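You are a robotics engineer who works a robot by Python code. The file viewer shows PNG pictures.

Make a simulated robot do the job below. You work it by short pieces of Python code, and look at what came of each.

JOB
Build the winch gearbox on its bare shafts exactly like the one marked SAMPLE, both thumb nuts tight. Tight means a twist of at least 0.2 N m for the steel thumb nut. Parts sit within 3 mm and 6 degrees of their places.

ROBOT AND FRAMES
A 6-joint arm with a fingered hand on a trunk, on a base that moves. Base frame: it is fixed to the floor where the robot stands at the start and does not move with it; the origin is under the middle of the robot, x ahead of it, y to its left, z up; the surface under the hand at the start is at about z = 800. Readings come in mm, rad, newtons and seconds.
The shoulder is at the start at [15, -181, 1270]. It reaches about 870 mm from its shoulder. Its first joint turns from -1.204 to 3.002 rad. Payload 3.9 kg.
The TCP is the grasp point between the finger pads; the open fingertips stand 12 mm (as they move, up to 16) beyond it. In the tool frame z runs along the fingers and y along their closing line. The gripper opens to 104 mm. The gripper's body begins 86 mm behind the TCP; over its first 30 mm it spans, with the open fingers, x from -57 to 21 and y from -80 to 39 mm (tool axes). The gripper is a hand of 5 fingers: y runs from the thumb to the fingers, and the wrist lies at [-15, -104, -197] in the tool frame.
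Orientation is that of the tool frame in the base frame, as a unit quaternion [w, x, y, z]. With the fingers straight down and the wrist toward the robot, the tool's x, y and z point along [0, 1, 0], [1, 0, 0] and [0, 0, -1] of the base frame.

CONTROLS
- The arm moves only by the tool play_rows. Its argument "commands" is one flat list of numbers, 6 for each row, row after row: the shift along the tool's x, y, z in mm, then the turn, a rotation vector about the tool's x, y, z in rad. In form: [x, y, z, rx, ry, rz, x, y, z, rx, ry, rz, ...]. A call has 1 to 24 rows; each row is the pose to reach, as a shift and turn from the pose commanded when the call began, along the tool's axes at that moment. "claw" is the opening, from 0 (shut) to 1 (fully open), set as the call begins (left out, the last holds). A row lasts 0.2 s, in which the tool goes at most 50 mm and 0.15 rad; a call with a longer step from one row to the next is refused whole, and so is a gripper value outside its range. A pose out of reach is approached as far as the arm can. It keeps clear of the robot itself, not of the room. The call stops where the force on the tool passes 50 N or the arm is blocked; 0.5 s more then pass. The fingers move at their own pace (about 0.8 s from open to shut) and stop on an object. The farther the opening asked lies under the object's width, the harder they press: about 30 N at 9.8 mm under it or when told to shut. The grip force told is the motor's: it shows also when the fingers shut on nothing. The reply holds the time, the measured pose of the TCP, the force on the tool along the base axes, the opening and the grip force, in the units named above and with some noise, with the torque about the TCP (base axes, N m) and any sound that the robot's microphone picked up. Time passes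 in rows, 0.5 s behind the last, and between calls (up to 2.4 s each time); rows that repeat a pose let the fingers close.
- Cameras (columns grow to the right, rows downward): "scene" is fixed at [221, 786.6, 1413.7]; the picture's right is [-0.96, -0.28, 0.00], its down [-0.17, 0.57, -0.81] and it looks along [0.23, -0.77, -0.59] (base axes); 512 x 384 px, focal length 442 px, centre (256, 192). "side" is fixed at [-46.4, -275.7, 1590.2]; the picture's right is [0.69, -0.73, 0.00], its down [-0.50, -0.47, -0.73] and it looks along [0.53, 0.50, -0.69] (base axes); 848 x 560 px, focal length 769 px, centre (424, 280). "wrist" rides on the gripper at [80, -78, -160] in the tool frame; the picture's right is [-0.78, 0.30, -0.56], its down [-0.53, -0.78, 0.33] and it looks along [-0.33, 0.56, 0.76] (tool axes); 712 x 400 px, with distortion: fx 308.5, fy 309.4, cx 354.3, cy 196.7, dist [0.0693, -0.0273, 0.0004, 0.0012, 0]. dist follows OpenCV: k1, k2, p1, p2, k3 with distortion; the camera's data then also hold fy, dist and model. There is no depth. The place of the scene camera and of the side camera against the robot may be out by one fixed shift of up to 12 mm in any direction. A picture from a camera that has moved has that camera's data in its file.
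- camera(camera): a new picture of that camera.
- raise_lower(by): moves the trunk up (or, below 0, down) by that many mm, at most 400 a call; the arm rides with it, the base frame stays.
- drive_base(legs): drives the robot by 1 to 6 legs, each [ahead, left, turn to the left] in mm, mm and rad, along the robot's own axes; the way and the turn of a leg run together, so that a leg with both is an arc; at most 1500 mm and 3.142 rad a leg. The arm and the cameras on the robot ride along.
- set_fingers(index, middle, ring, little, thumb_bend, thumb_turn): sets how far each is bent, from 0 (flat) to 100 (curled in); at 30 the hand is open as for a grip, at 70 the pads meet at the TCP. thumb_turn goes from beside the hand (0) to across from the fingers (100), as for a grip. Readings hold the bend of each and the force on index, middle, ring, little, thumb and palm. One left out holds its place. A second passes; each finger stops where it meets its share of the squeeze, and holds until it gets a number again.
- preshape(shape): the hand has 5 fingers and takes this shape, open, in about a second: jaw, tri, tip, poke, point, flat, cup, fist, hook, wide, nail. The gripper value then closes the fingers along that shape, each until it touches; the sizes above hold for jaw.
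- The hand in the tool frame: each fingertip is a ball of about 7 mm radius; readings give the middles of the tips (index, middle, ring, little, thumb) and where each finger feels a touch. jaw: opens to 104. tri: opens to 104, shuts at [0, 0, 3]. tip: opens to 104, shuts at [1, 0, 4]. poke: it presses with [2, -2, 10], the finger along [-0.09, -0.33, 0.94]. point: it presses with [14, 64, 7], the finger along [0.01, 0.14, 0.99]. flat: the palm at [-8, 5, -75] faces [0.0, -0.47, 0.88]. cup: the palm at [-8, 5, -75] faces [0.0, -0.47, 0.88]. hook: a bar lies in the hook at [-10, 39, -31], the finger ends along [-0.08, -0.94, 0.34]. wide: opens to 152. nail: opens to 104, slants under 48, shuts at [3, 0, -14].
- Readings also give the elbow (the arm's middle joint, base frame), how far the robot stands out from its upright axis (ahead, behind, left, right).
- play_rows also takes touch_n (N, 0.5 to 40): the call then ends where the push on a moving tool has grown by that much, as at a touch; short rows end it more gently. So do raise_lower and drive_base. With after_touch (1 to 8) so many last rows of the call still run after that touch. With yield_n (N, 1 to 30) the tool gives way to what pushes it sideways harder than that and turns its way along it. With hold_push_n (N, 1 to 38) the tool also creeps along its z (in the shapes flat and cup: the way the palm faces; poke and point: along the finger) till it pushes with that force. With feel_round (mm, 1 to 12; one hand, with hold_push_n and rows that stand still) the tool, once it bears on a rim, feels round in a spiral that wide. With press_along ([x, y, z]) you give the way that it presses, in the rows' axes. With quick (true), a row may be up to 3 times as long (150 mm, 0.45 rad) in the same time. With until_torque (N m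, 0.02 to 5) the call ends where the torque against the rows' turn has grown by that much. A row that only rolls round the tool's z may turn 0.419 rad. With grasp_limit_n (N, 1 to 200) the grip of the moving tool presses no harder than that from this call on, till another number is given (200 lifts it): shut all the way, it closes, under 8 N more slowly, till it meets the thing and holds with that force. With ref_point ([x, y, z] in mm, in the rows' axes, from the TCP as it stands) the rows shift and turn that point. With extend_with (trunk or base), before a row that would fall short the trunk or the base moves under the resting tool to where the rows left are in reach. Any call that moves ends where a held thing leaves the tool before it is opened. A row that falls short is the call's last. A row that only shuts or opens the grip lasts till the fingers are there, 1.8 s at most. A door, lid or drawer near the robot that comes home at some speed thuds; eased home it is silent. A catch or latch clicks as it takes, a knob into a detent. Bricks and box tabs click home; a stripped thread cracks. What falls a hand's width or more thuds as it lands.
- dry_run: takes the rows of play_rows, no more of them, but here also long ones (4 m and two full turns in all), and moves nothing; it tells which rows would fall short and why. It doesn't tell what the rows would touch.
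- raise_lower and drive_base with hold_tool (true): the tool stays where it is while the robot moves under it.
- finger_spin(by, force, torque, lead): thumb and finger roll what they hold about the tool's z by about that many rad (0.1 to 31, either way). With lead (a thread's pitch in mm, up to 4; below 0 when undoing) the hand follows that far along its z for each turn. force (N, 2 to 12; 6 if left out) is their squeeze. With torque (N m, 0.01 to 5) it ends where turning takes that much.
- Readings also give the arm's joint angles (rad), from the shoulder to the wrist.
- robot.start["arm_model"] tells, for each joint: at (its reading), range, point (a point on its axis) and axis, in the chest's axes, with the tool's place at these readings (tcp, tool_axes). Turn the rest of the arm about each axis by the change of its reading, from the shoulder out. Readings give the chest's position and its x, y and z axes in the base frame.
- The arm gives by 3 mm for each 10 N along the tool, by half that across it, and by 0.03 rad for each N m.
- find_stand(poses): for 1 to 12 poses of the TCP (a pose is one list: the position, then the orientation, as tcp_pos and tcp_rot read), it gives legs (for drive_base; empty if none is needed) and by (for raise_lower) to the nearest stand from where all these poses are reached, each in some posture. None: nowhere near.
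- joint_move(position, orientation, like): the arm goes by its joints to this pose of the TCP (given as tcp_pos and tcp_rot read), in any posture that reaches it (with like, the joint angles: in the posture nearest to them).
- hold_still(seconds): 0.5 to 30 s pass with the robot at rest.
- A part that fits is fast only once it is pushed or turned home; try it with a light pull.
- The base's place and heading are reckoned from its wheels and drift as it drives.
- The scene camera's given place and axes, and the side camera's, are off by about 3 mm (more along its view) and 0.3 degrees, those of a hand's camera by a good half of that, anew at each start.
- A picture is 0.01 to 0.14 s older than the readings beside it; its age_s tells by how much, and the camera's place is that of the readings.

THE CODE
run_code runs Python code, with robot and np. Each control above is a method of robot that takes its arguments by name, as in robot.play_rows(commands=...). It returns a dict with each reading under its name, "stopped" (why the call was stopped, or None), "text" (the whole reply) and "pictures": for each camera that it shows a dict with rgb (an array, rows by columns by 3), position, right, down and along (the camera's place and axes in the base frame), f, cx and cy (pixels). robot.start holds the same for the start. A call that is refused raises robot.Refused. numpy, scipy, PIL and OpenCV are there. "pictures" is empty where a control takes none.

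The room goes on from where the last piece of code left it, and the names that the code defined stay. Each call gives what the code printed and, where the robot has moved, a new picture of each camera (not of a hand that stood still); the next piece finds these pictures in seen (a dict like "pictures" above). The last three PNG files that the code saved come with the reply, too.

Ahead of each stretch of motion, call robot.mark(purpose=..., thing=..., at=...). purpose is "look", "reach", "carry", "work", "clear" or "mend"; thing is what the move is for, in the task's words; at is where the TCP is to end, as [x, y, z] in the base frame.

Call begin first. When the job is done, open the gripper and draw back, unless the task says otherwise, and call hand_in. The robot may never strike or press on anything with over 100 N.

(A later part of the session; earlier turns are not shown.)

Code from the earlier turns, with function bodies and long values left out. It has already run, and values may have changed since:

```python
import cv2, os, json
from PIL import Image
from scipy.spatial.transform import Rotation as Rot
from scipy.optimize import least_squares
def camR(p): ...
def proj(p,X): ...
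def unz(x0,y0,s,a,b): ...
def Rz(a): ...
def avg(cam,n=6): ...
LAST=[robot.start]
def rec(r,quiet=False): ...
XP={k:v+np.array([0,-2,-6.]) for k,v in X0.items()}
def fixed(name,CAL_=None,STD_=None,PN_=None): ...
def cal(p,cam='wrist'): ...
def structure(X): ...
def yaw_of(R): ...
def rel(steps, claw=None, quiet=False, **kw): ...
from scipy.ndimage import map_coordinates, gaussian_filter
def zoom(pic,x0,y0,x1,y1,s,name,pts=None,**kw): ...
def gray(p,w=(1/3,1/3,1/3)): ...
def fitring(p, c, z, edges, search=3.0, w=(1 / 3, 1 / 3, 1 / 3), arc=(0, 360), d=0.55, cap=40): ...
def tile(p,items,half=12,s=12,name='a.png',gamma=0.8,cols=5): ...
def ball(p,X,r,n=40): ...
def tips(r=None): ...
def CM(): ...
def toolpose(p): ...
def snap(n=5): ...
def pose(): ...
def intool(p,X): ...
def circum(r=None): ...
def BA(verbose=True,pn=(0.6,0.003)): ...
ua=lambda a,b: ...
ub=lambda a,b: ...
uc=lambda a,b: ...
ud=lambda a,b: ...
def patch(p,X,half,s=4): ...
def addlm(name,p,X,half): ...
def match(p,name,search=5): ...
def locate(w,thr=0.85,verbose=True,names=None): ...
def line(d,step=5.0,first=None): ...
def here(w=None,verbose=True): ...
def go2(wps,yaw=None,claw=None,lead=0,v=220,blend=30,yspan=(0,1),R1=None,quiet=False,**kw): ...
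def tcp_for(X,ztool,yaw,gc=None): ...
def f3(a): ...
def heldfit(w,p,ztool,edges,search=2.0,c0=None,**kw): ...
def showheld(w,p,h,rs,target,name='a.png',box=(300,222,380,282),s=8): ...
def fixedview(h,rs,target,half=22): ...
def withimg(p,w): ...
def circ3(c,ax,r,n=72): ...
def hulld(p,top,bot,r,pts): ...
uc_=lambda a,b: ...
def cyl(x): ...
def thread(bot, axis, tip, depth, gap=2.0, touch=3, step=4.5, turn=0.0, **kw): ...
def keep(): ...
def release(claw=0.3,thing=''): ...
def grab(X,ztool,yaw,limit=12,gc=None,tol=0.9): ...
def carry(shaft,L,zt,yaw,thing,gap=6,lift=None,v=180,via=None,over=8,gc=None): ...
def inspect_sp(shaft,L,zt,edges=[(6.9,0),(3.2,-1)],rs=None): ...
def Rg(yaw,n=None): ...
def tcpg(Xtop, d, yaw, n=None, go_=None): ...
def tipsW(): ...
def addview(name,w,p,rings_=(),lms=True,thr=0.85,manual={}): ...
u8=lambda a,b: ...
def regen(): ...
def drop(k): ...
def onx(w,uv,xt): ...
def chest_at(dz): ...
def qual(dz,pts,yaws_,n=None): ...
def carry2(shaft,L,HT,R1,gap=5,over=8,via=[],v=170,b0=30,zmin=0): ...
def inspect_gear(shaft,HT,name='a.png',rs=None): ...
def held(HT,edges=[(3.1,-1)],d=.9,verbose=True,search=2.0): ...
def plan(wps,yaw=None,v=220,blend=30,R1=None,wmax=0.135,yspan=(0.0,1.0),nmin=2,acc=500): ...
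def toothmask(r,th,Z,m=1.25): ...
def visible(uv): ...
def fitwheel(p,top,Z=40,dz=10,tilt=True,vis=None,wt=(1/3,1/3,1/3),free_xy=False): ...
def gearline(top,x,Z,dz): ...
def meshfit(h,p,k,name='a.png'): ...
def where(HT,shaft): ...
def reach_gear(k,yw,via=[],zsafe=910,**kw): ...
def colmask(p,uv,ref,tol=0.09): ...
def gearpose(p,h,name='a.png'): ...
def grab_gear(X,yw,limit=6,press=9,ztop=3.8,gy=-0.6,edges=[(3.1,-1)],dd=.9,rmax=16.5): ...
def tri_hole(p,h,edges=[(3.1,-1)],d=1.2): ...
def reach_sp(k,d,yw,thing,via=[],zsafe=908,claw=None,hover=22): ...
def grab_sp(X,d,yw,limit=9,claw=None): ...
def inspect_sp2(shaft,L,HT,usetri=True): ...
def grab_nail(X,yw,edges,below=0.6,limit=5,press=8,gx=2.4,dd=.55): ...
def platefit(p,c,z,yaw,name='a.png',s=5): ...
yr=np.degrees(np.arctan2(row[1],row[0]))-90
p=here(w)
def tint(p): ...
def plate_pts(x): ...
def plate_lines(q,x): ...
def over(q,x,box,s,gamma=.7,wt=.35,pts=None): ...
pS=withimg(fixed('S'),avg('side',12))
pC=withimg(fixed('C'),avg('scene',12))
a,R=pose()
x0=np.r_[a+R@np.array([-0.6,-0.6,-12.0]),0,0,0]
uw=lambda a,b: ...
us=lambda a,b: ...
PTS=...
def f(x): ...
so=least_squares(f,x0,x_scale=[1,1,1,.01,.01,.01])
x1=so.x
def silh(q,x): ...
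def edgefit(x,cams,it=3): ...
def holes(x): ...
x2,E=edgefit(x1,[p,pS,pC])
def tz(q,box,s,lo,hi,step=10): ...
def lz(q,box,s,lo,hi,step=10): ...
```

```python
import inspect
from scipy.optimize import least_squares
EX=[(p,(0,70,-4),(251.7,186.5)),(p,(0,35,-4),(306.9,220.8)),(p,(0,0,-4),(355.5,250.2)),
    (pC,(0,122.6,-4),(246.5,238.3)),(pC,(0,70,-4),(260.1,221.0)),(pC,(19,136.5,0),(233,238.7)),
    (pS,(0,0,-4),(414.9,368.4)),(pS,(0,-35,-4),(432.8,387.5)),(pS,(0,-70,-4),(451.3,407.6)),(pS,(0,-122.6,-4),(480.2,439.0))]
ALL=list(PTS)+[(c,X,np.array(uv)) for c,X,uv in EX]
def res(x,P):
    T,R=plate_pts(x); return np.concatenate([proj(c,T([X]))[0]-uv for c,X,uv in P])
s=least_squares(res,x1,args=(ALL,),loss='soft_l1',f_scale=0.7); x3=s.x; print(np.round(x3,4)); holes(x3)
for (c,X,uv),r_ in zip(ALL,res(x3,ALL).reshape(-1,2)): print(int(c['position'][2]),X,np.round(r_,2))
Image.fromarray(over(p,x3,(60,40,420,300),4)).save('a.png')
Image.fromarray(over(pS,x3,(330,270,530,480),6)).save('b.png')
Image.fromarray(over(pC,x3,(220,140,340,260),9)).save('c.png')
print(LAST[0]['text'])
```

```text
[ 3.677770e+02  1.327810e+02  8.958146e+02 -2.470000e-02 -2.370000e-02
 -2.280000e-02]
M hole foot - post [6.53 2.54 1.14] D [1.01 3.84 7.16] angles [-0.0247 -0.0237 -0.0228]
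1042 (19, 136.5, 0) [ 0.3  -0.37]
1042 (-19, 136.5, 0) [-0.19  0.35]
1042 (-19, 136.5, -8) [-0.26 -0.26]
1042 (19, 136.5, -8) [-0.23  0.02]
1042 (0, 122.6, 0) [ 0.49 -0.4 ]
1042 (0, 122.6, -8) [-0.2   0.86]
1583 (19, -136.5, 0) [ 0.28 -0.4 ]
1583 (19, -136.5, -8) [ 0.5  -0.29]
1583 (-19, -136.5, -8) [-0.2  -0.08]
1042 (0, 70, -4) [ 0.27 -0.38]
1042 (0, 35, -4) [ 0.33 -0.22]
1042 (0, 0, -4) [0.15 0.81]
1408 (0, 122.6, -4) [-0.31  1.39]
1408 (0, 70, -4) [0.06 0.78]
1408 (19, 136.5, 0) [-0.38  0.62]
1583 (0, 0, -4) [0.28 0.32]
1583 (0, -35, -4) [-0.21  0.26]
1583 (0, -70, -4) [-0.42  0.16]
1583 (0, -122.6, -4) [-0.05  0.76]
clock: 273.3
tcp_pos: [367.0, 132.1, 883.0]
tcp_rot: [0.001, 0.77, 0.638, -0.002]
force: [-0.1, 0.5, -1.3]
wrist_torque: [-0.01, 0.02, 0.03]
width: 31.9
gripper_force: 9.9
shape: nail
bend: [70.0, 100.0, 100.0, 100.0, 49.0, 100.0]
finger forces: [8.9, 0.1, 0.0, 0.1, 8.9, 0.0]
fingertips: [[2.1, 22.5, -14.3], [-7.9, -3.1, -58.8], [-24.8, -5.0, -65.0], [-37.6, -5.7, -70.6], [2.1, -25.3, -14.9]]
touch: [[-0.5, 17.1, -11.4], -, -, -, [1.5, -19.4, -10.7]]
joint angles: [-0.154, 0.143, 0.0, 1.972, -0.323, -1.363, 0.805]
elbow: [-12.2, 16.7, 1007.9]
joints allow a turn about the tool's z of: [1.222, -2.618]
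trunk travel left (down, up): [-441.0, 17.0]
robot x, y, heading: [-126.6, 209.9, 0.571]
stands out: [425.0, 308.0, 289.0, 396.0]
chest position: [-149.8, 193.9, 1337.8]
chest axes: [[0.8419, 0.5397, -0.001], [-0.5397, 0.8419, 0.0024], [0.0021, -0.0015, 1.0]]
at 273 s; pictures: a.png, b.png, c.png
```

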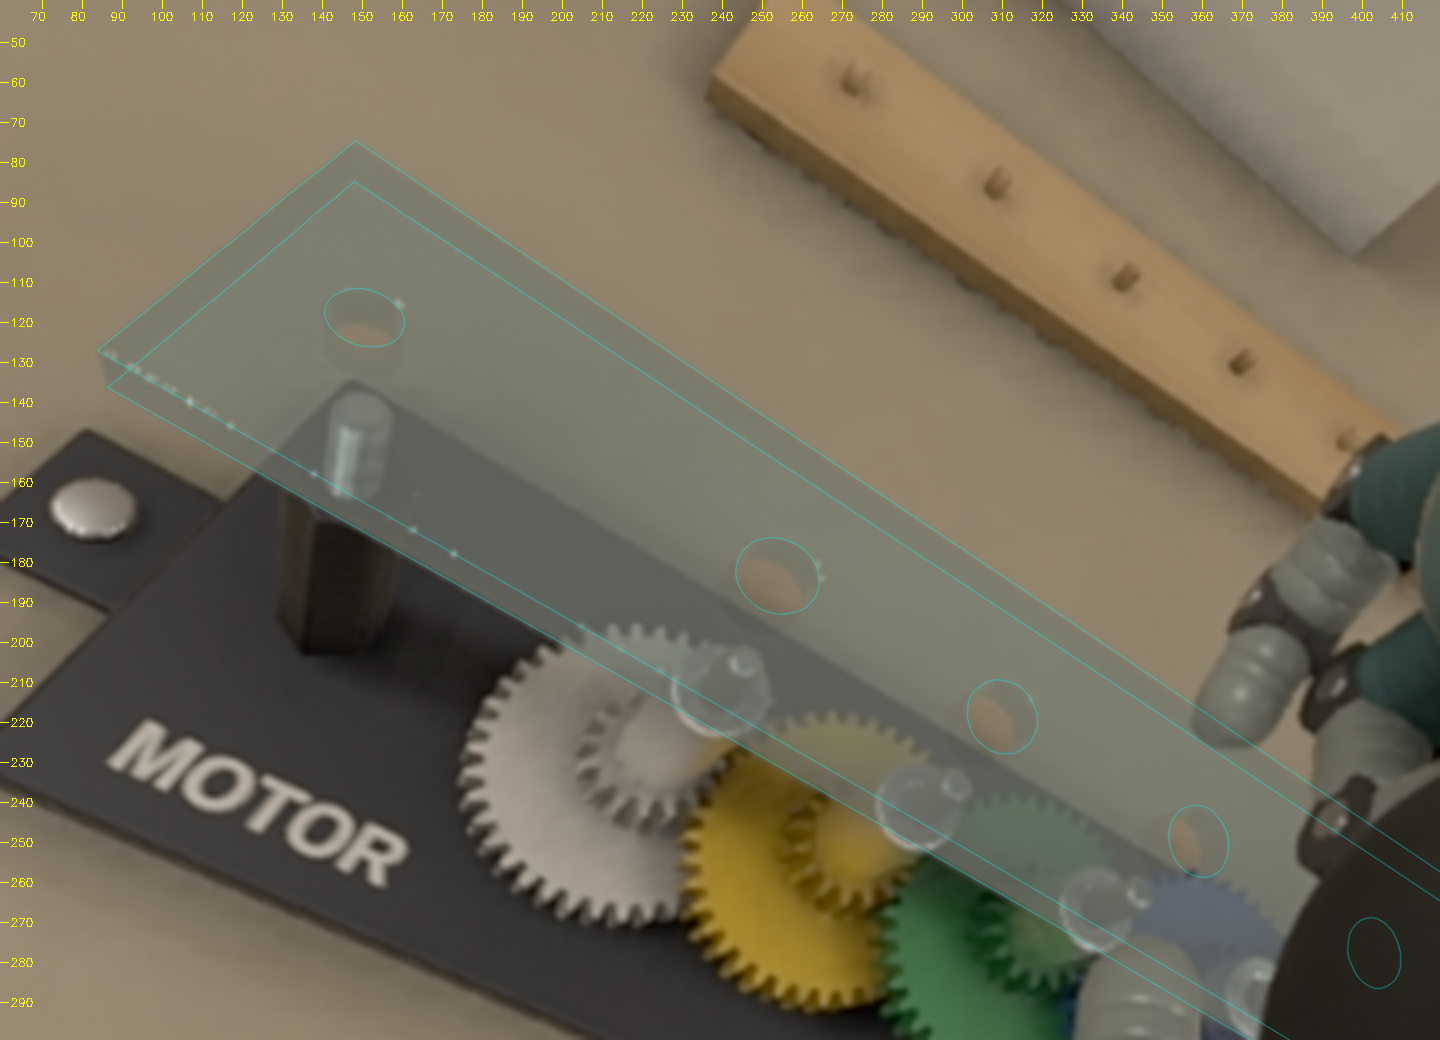

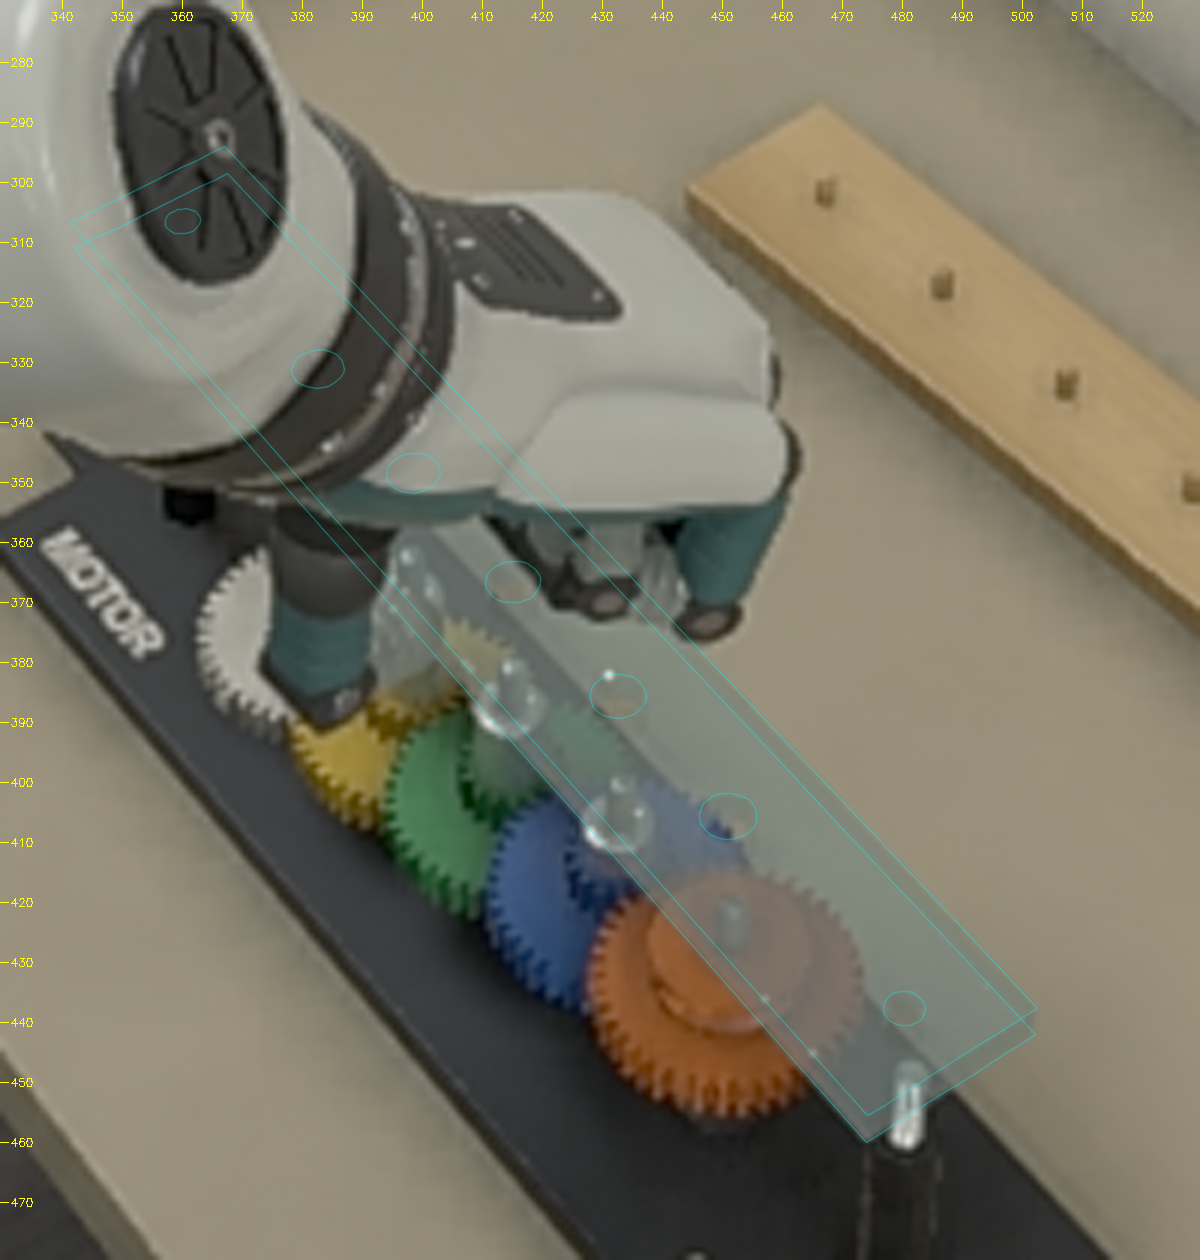

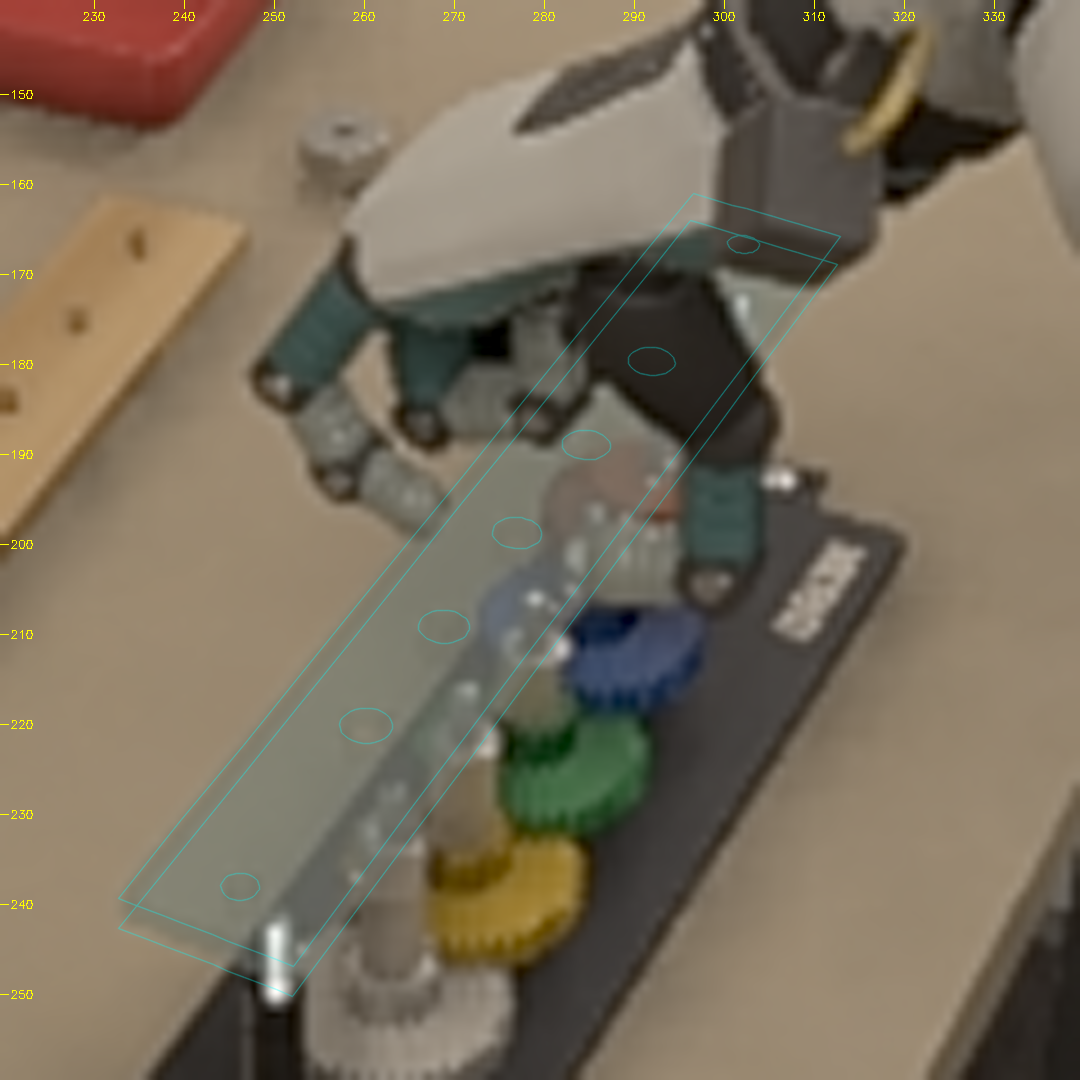

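```python
def plate_move(x,gap,n=2,extra=(0,0,0),**kw):
    T,Rp=plate_pts(x); Rc=Rz(np.radians(yr))@Rp.T; p0,R0=pose()
    c1=(XP['postM']+XP['postD'])/2+[0,0,8+gap]+np.array(extra); p1=c1+Rc@(p0-x[:3]); rv=Rot.from_matrix(Rc).as_rotvec()
    rows=[np.r_[(p1-p0)@R0*(i+1)/n,rv@R0*(i+1)/n] for i in range(n)]
    return rows,p1,rv
p=here(verbose=True); print(pose()[0])
rows,p1,rv=plate_move(x3,2.5); print(p1,rv)
robot.mark(purpose='carry',thing='cover plate',at=f3(p1-[0,0,22]))
rec(robot.play_rows(commands=[float(a) for a in np.ravel(rows)],touch_n=3))
w=snap(10); p=here(w); pS=withimg(fixed('S'),avg('side',12)); pC=withimg(fixed('C'),avg('scene',12))
x4=np.r_[(XP['postM']+XP['postD'])/2+[0,0,10.5],0,0,0]; print(pose()[0])
Image.fromarray(over(p,x4,(60,40,420,300),4)).save('a.png')
Image.fromarray(over(pS,x4,(400,340,520,480),9)).save('b.png')
Image.fromarray(over(pC,x4,(220,190,300,270),12)).save('c.png')
```

```text
locate 11 rms 0.35 [('DR', np.float64(0.7)), ('postM', np.float64(0.6))] [-0.5 -0.6 -0.5  0.2  2.1 -1.7]
[367.8328268  132.38215085 883.03222383]
[363.9760877  129.32533608 881.37915283] [0.02879686 0.0184868  0.02281733]
t 274.3 stop: None tcp [362.7 127.8 880.5] yaw -9.5 tilt [-0.019  0.023] F [0.1, -0.3, -0.6] w 31.9 gf 9.9 ff [8.9, 0.0, 0.0, 0.0, 8.9, 0.0]
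locate 7 rms 0.15 [] [ 0.1  0.7  0.7 -2.3  1.4 -1. ]
[362.76660826 129.48424661 881.11565698]
at 274 s; pictures: scene, wrist, side, a.png, b.png, c.png
```

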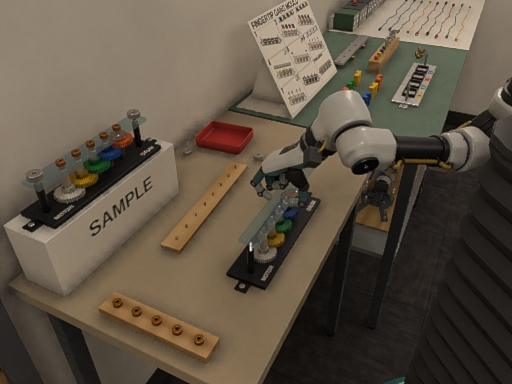

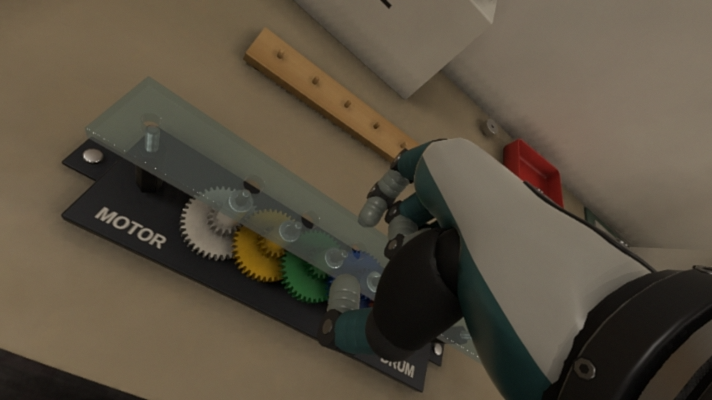

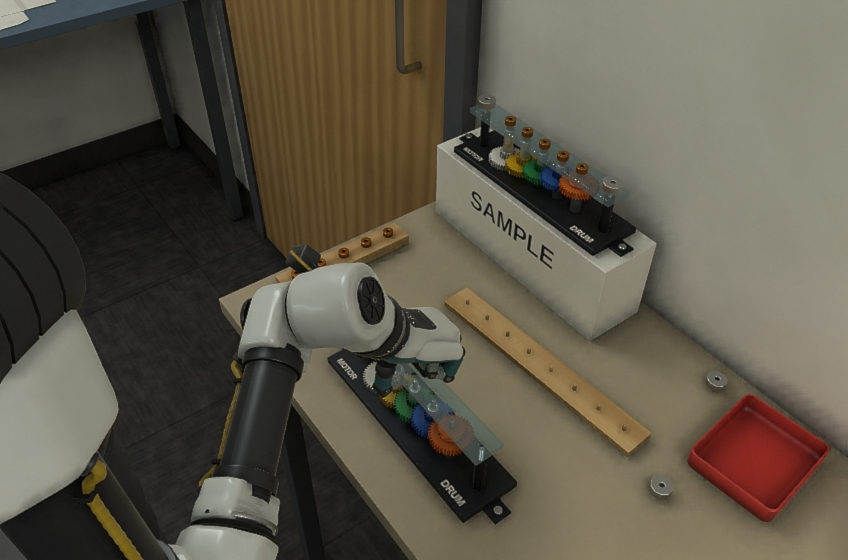

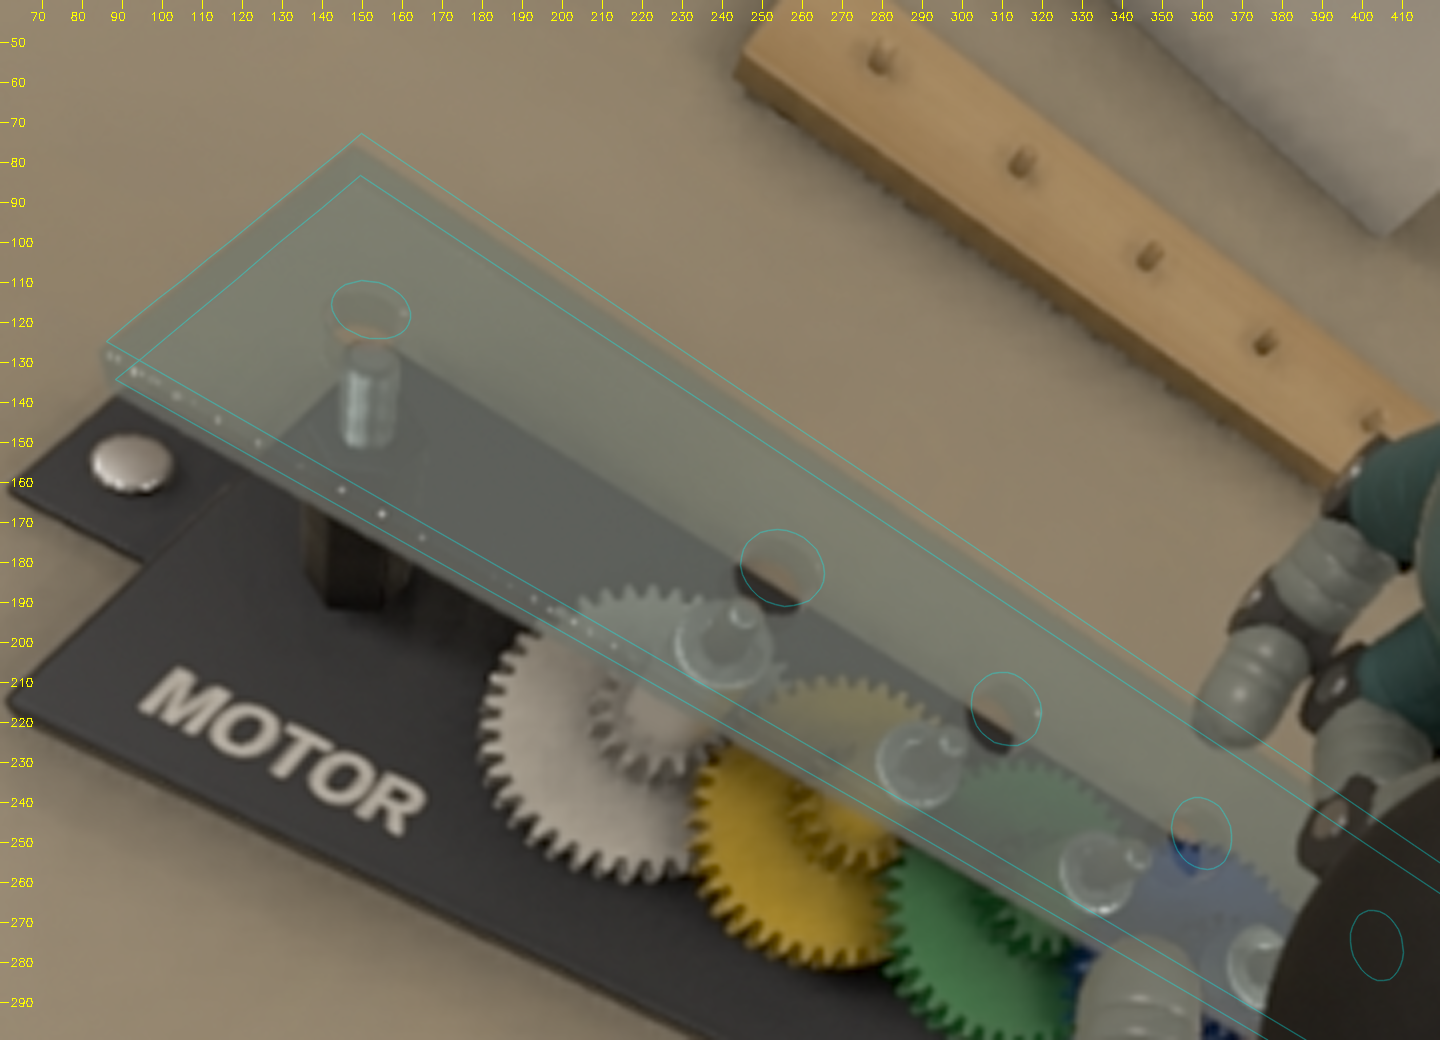

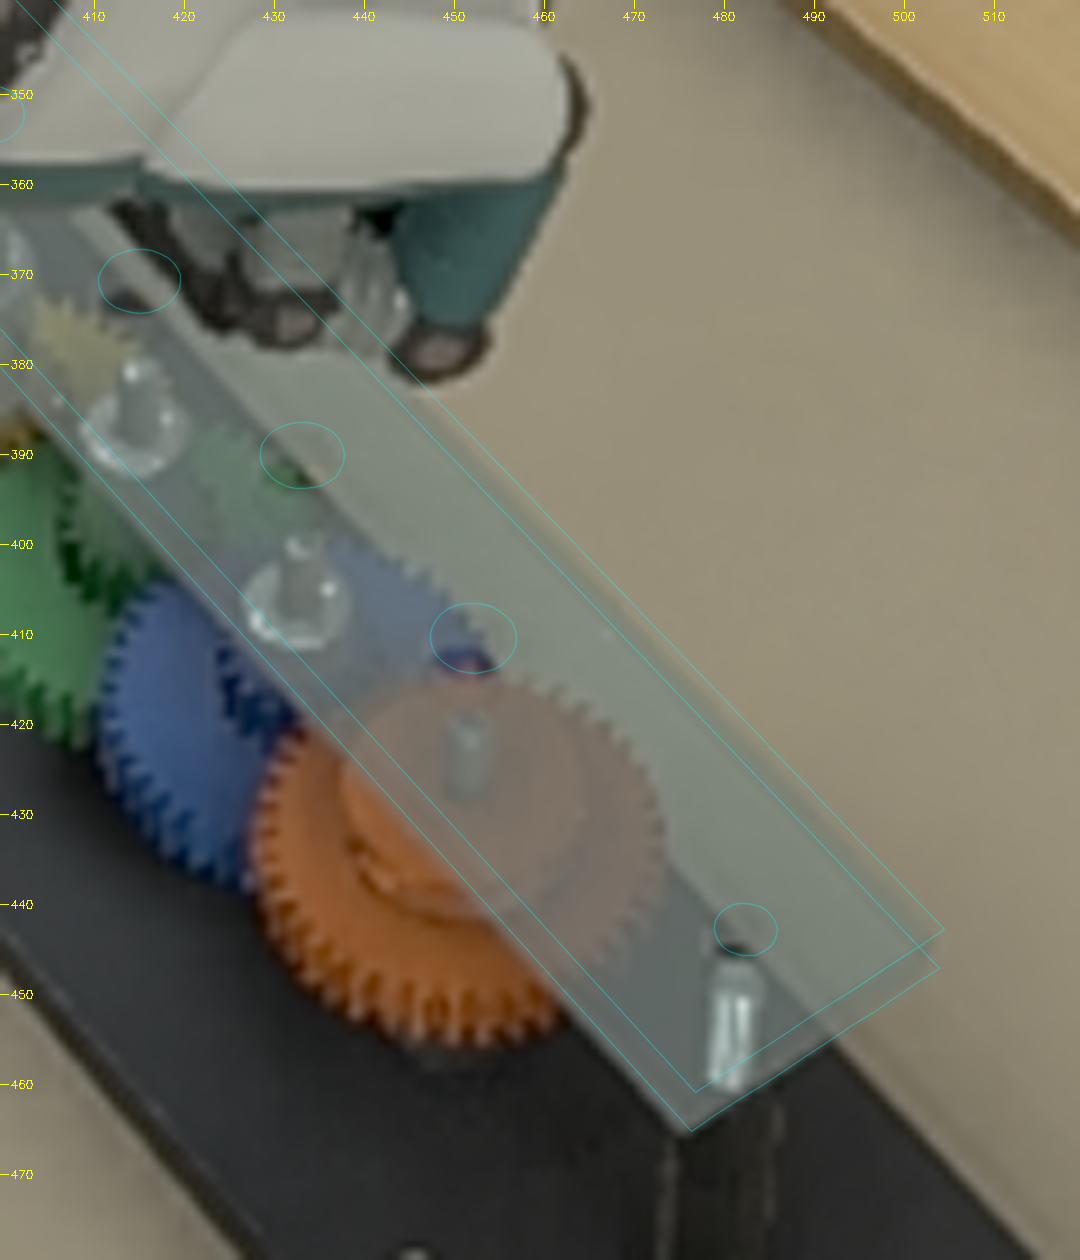

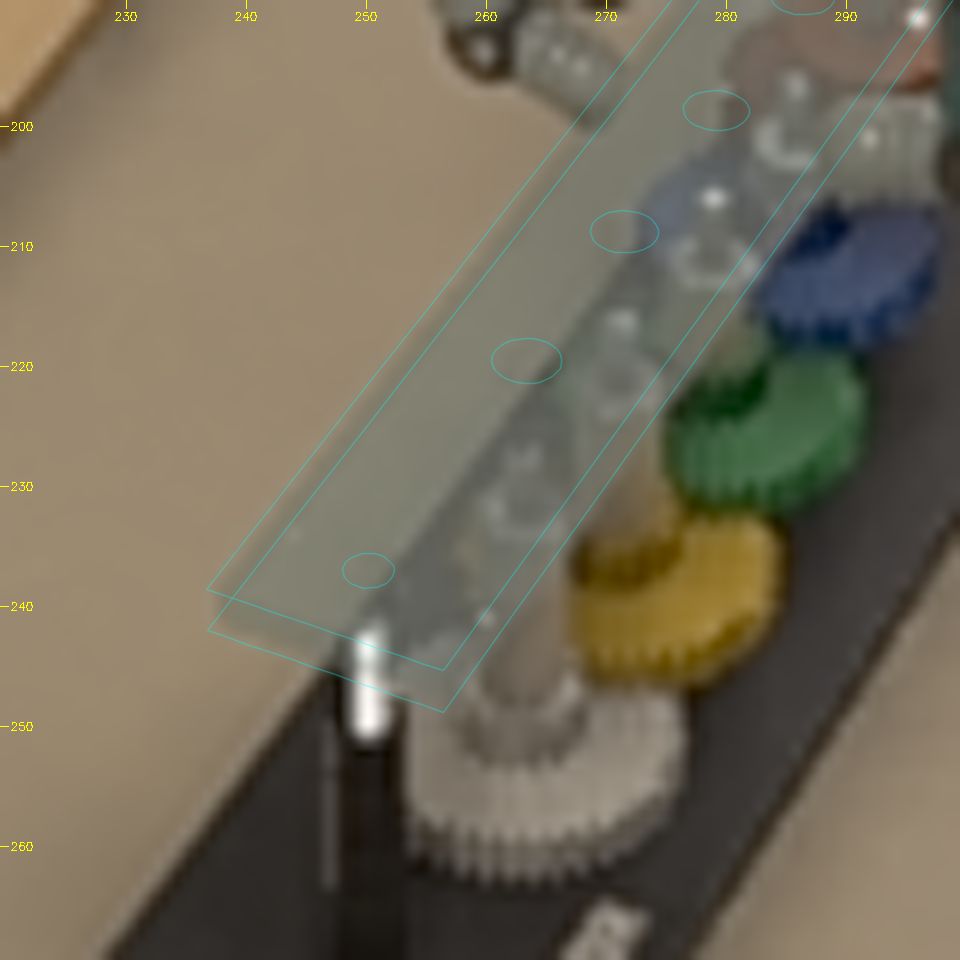

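```python
p_old=PTS[0][0]
def carry_x(x,pa,pb):
    a0,R0=toolpose(pa); a1,R1=toolpose(pb); T,Rp=plate_pts(x); D=R1@R0.T; c=a1+D@(x[:3]-a0); Rn=D@Rp
    s=least_squares(lambda y:(plate_pts(np.r_[c,y])[1]-Rn).ravel(),np.zeros(3)); return np.r_[c,s.x]
x5=carry_x(x3,p_old,p); print(np.round(x5,4)); holes(x5)
Image.fromarray(np.hstack([over(p,x5,(70,60,190,180),7,wt=.25),over(pS,x5,(465,430,515,480),17,wt=.25)[:840]])).save('a.png')
Image.fromarray(np.hstack([lz(p,(125,100,185,160),14,60,160),lz(pS,(465,430,515,480),17,50,160)[:840]])).save('b.png')
Image.fromarray(np.hstack([over(pC,x5,(230,225,265,260),22,wt=.25),lz(pC,(230,225,265,260),22,50,160)])).save('c.png')
```

```text
[ 3.629301e+02  1.295116e+02  8.939138e+02  8.000000e-04 -9.000000e-04
 -2.000000e-04]
M hole foot - post [-1.2   0.09  2.36] D [-1.22  0.23  2.13] angles [ 0.0008 -0.0009 -0.0002]
at 274 s; pictures: a.png, b.png, c.png
```

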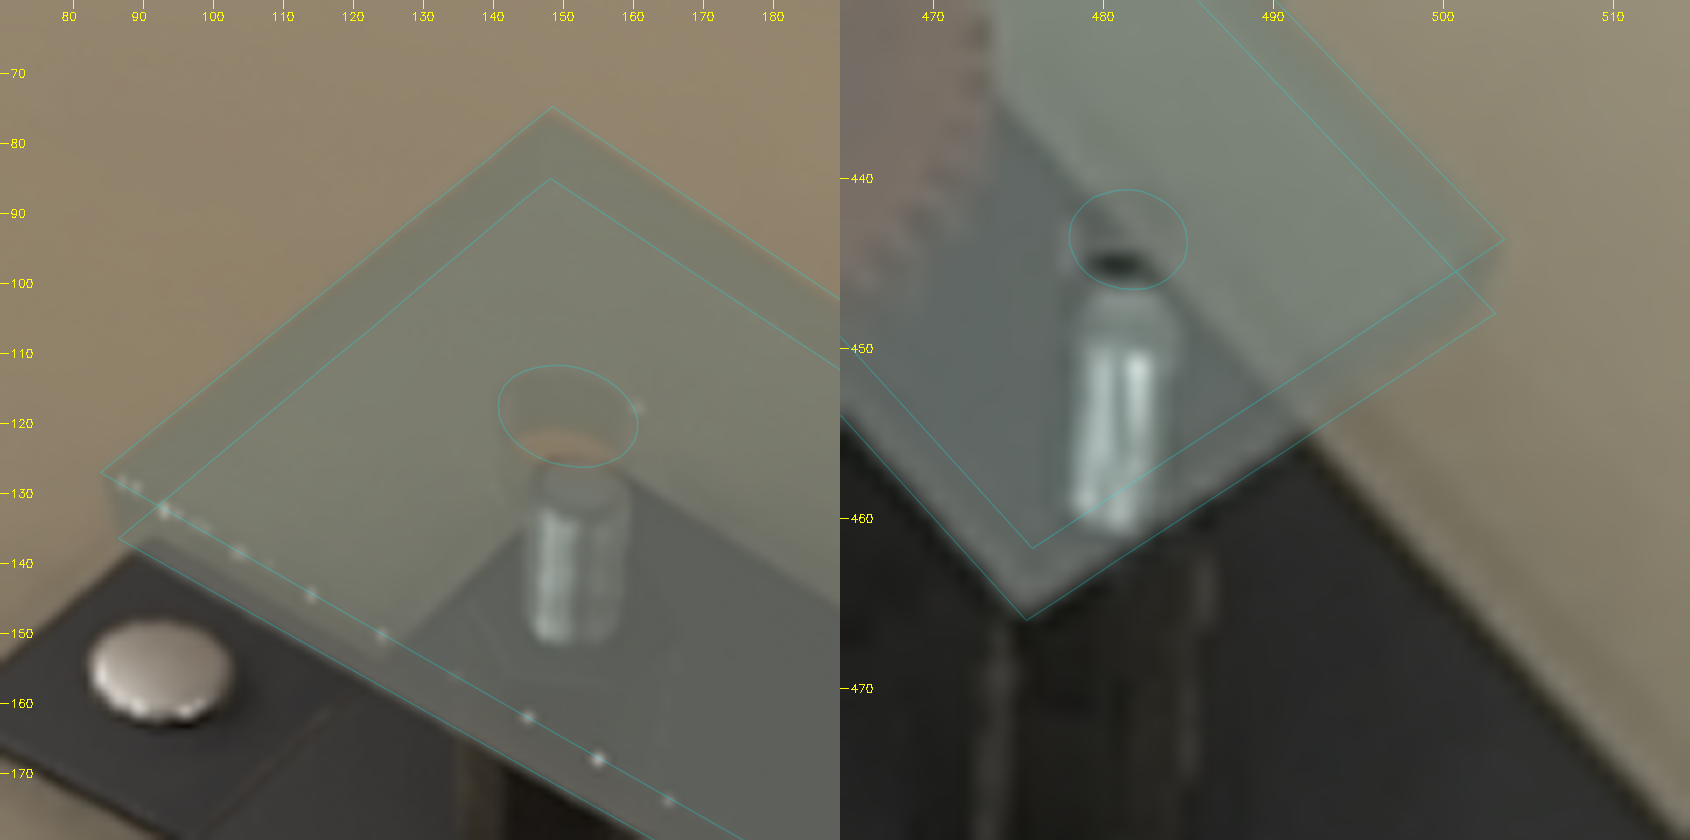

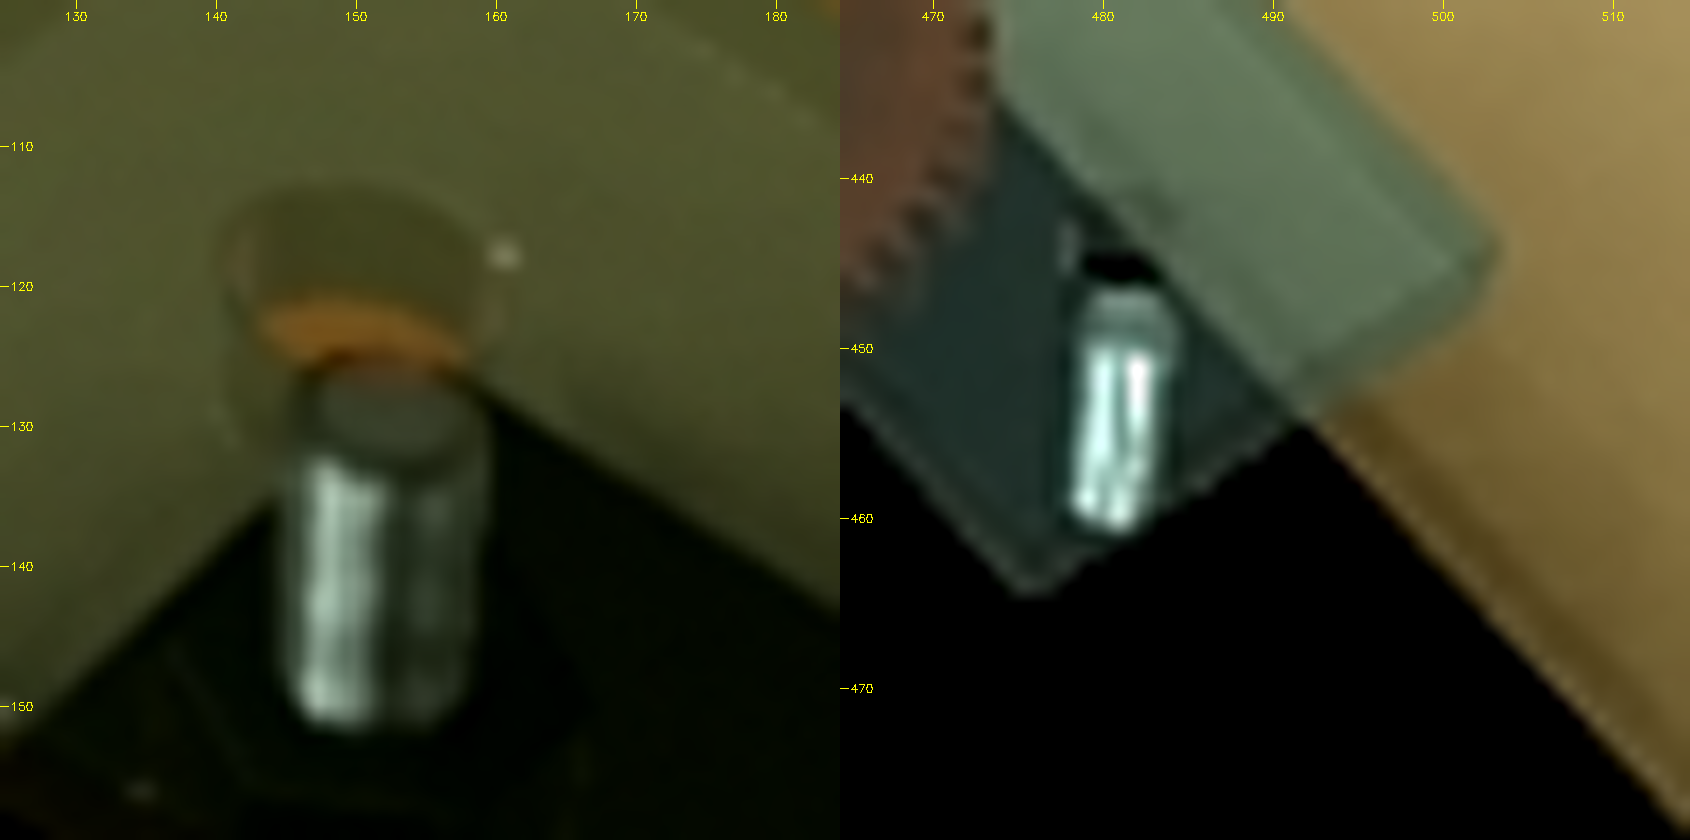

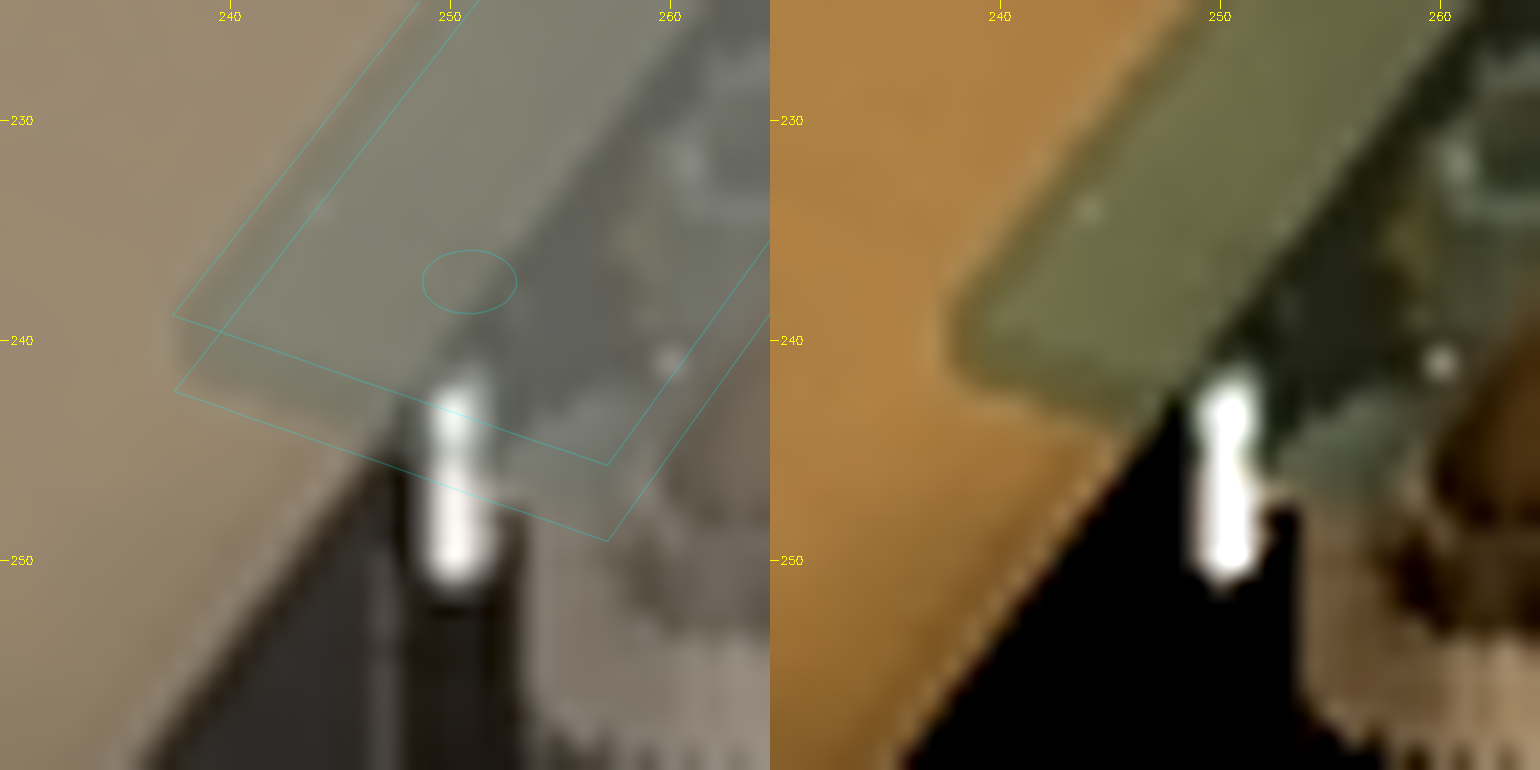

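```python
rel([[1.2,-0.15,-0.3],[1.2,-0.15,-1.5],[1.2,-0.15,-4],[1.2,-0.15,-6.5],[1.2,-0.15,-8.5]],touch_n=2.0)
p_prev=p; w=snap(10); p=here(w); pS=withimg(fixed('S'),avg('side',12)); pC=withimg(fixed('C'),avg('scene',12))
x6=carry_x(x3,p_old,p); holes(x6); print(LAST[0]['wrist_torque'])
Image.fromarray(np.hstack([over(p,x6,(70,60,190,180),7,wt=.25),over(pS,x6,(465,430,515,480),17,wt=.25)[:840]])).save('a.png')
```

```text
t 275.6 stop: stopped in row 4: the force on the tool changed by as much as was asked; the commanded pose now lies on the row's line, as far along as the tool got tcp [365.3 127.6 878.3] yaw -9.5 tilt [-0.021  0.024] F [-0.4, -0.4, -1.1] w 32.1 gf 9.9 ff [9.1, 0.0, 0.0, 0.0, 9.0, 0.1]
locate 8 rms 0.18 [] [-1.4 -0.2  1.2  0.1  0.5 -1.3]
M hole foot - post [ 0.58 -0.78  0.48] D [ 0.53 -0.64  0.45] angles [-0.     -0.0003 -0.0003]
[0.02, 0.01, -0.01]
at 276 s; pictures: scene, wrist, side, a.png
```

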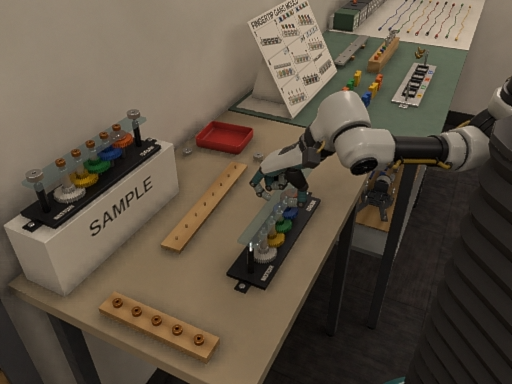

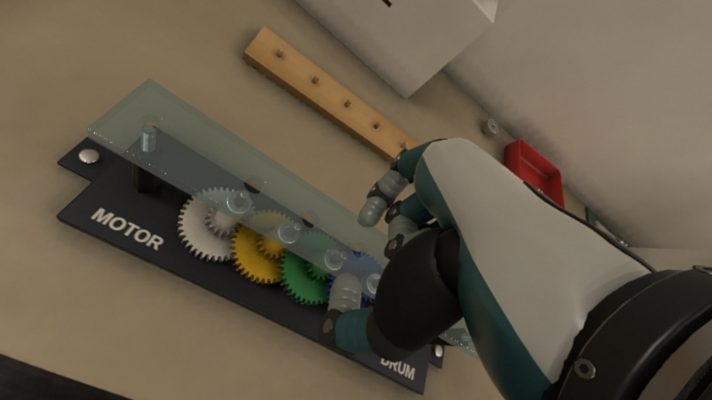

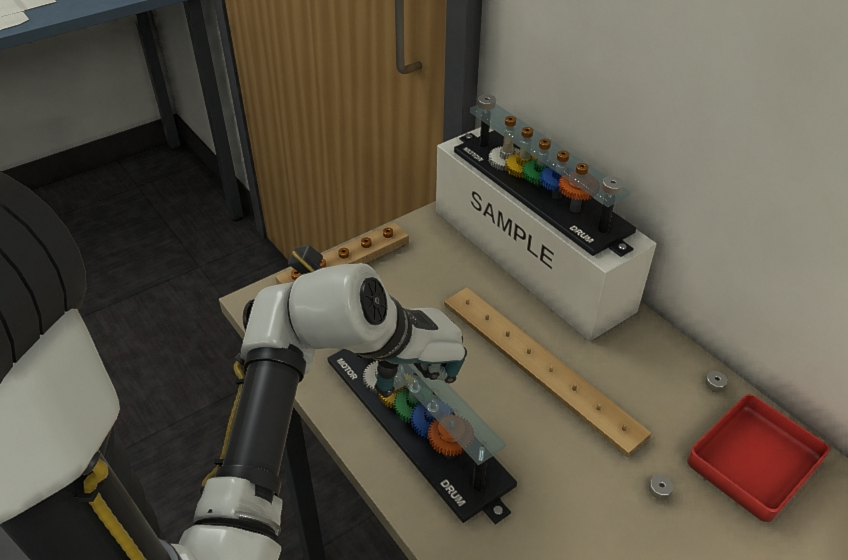

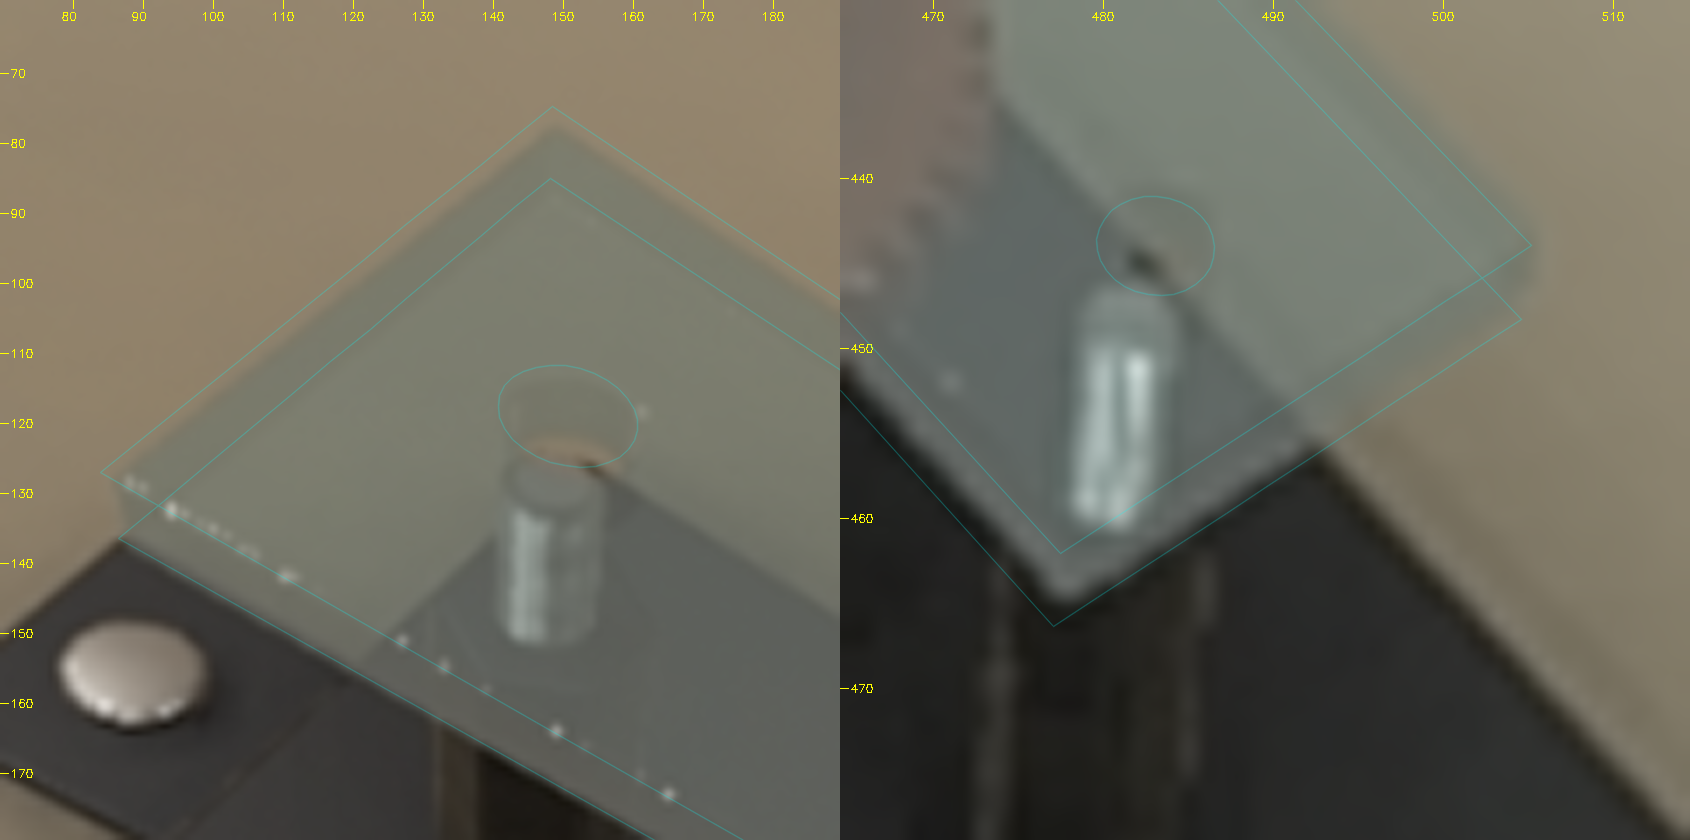

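```python
Image.fromarray(np.hstack([lz(p,(125,100,185,160),14,70,150,step=5),lz(pS,(465,430,515,480),17,50,160,step=5)[:840]])).save('b.png')
Image.fromarray(np.hstack([lz(p,(70,60,170,160),8,60,150),lz(p,(230,165,380,265),8,60,150)[:800]])).save('a.png')
Image.fromarray(np.hstack([over(pC,x6,(230,225,265,260),22,wt=.25),lz(pC,(230,225,265,260),22,50,160)])).save('c.png')
for n in ('postM','postD'): print(n,proj(p,XP[n]),proj(pS,XP[n]),proj(pC,XP[n]))
for c,n in((p,'postM'),(pS,'postD'),(pC,'postM')):
    print(np.round((proj(c,XP[n]+np.eye(3))-proj(c,XP[n])),2).tolist())
```

```text
postM [[147.65613248 128.15182553]] [[358.11776122 315.15122179]] [[250.19766081 241.61664814]]
postD [[485.46663352 337.86724494]] [[481.92092699 448.52851679]] [[302.44215314 171.63092818]]
[[1.04, -1.59], [-2.39, -1.04], [0.04, -1.05]]
[[0.6, -0.57], [-0.71, -0.54], [0.05, -0.54]]
[[-0.55, -0.11], [-0.16, 0.38], [-0.0, -0.42]]
at 276 s; pictures: b.png, a.png, c.png
```

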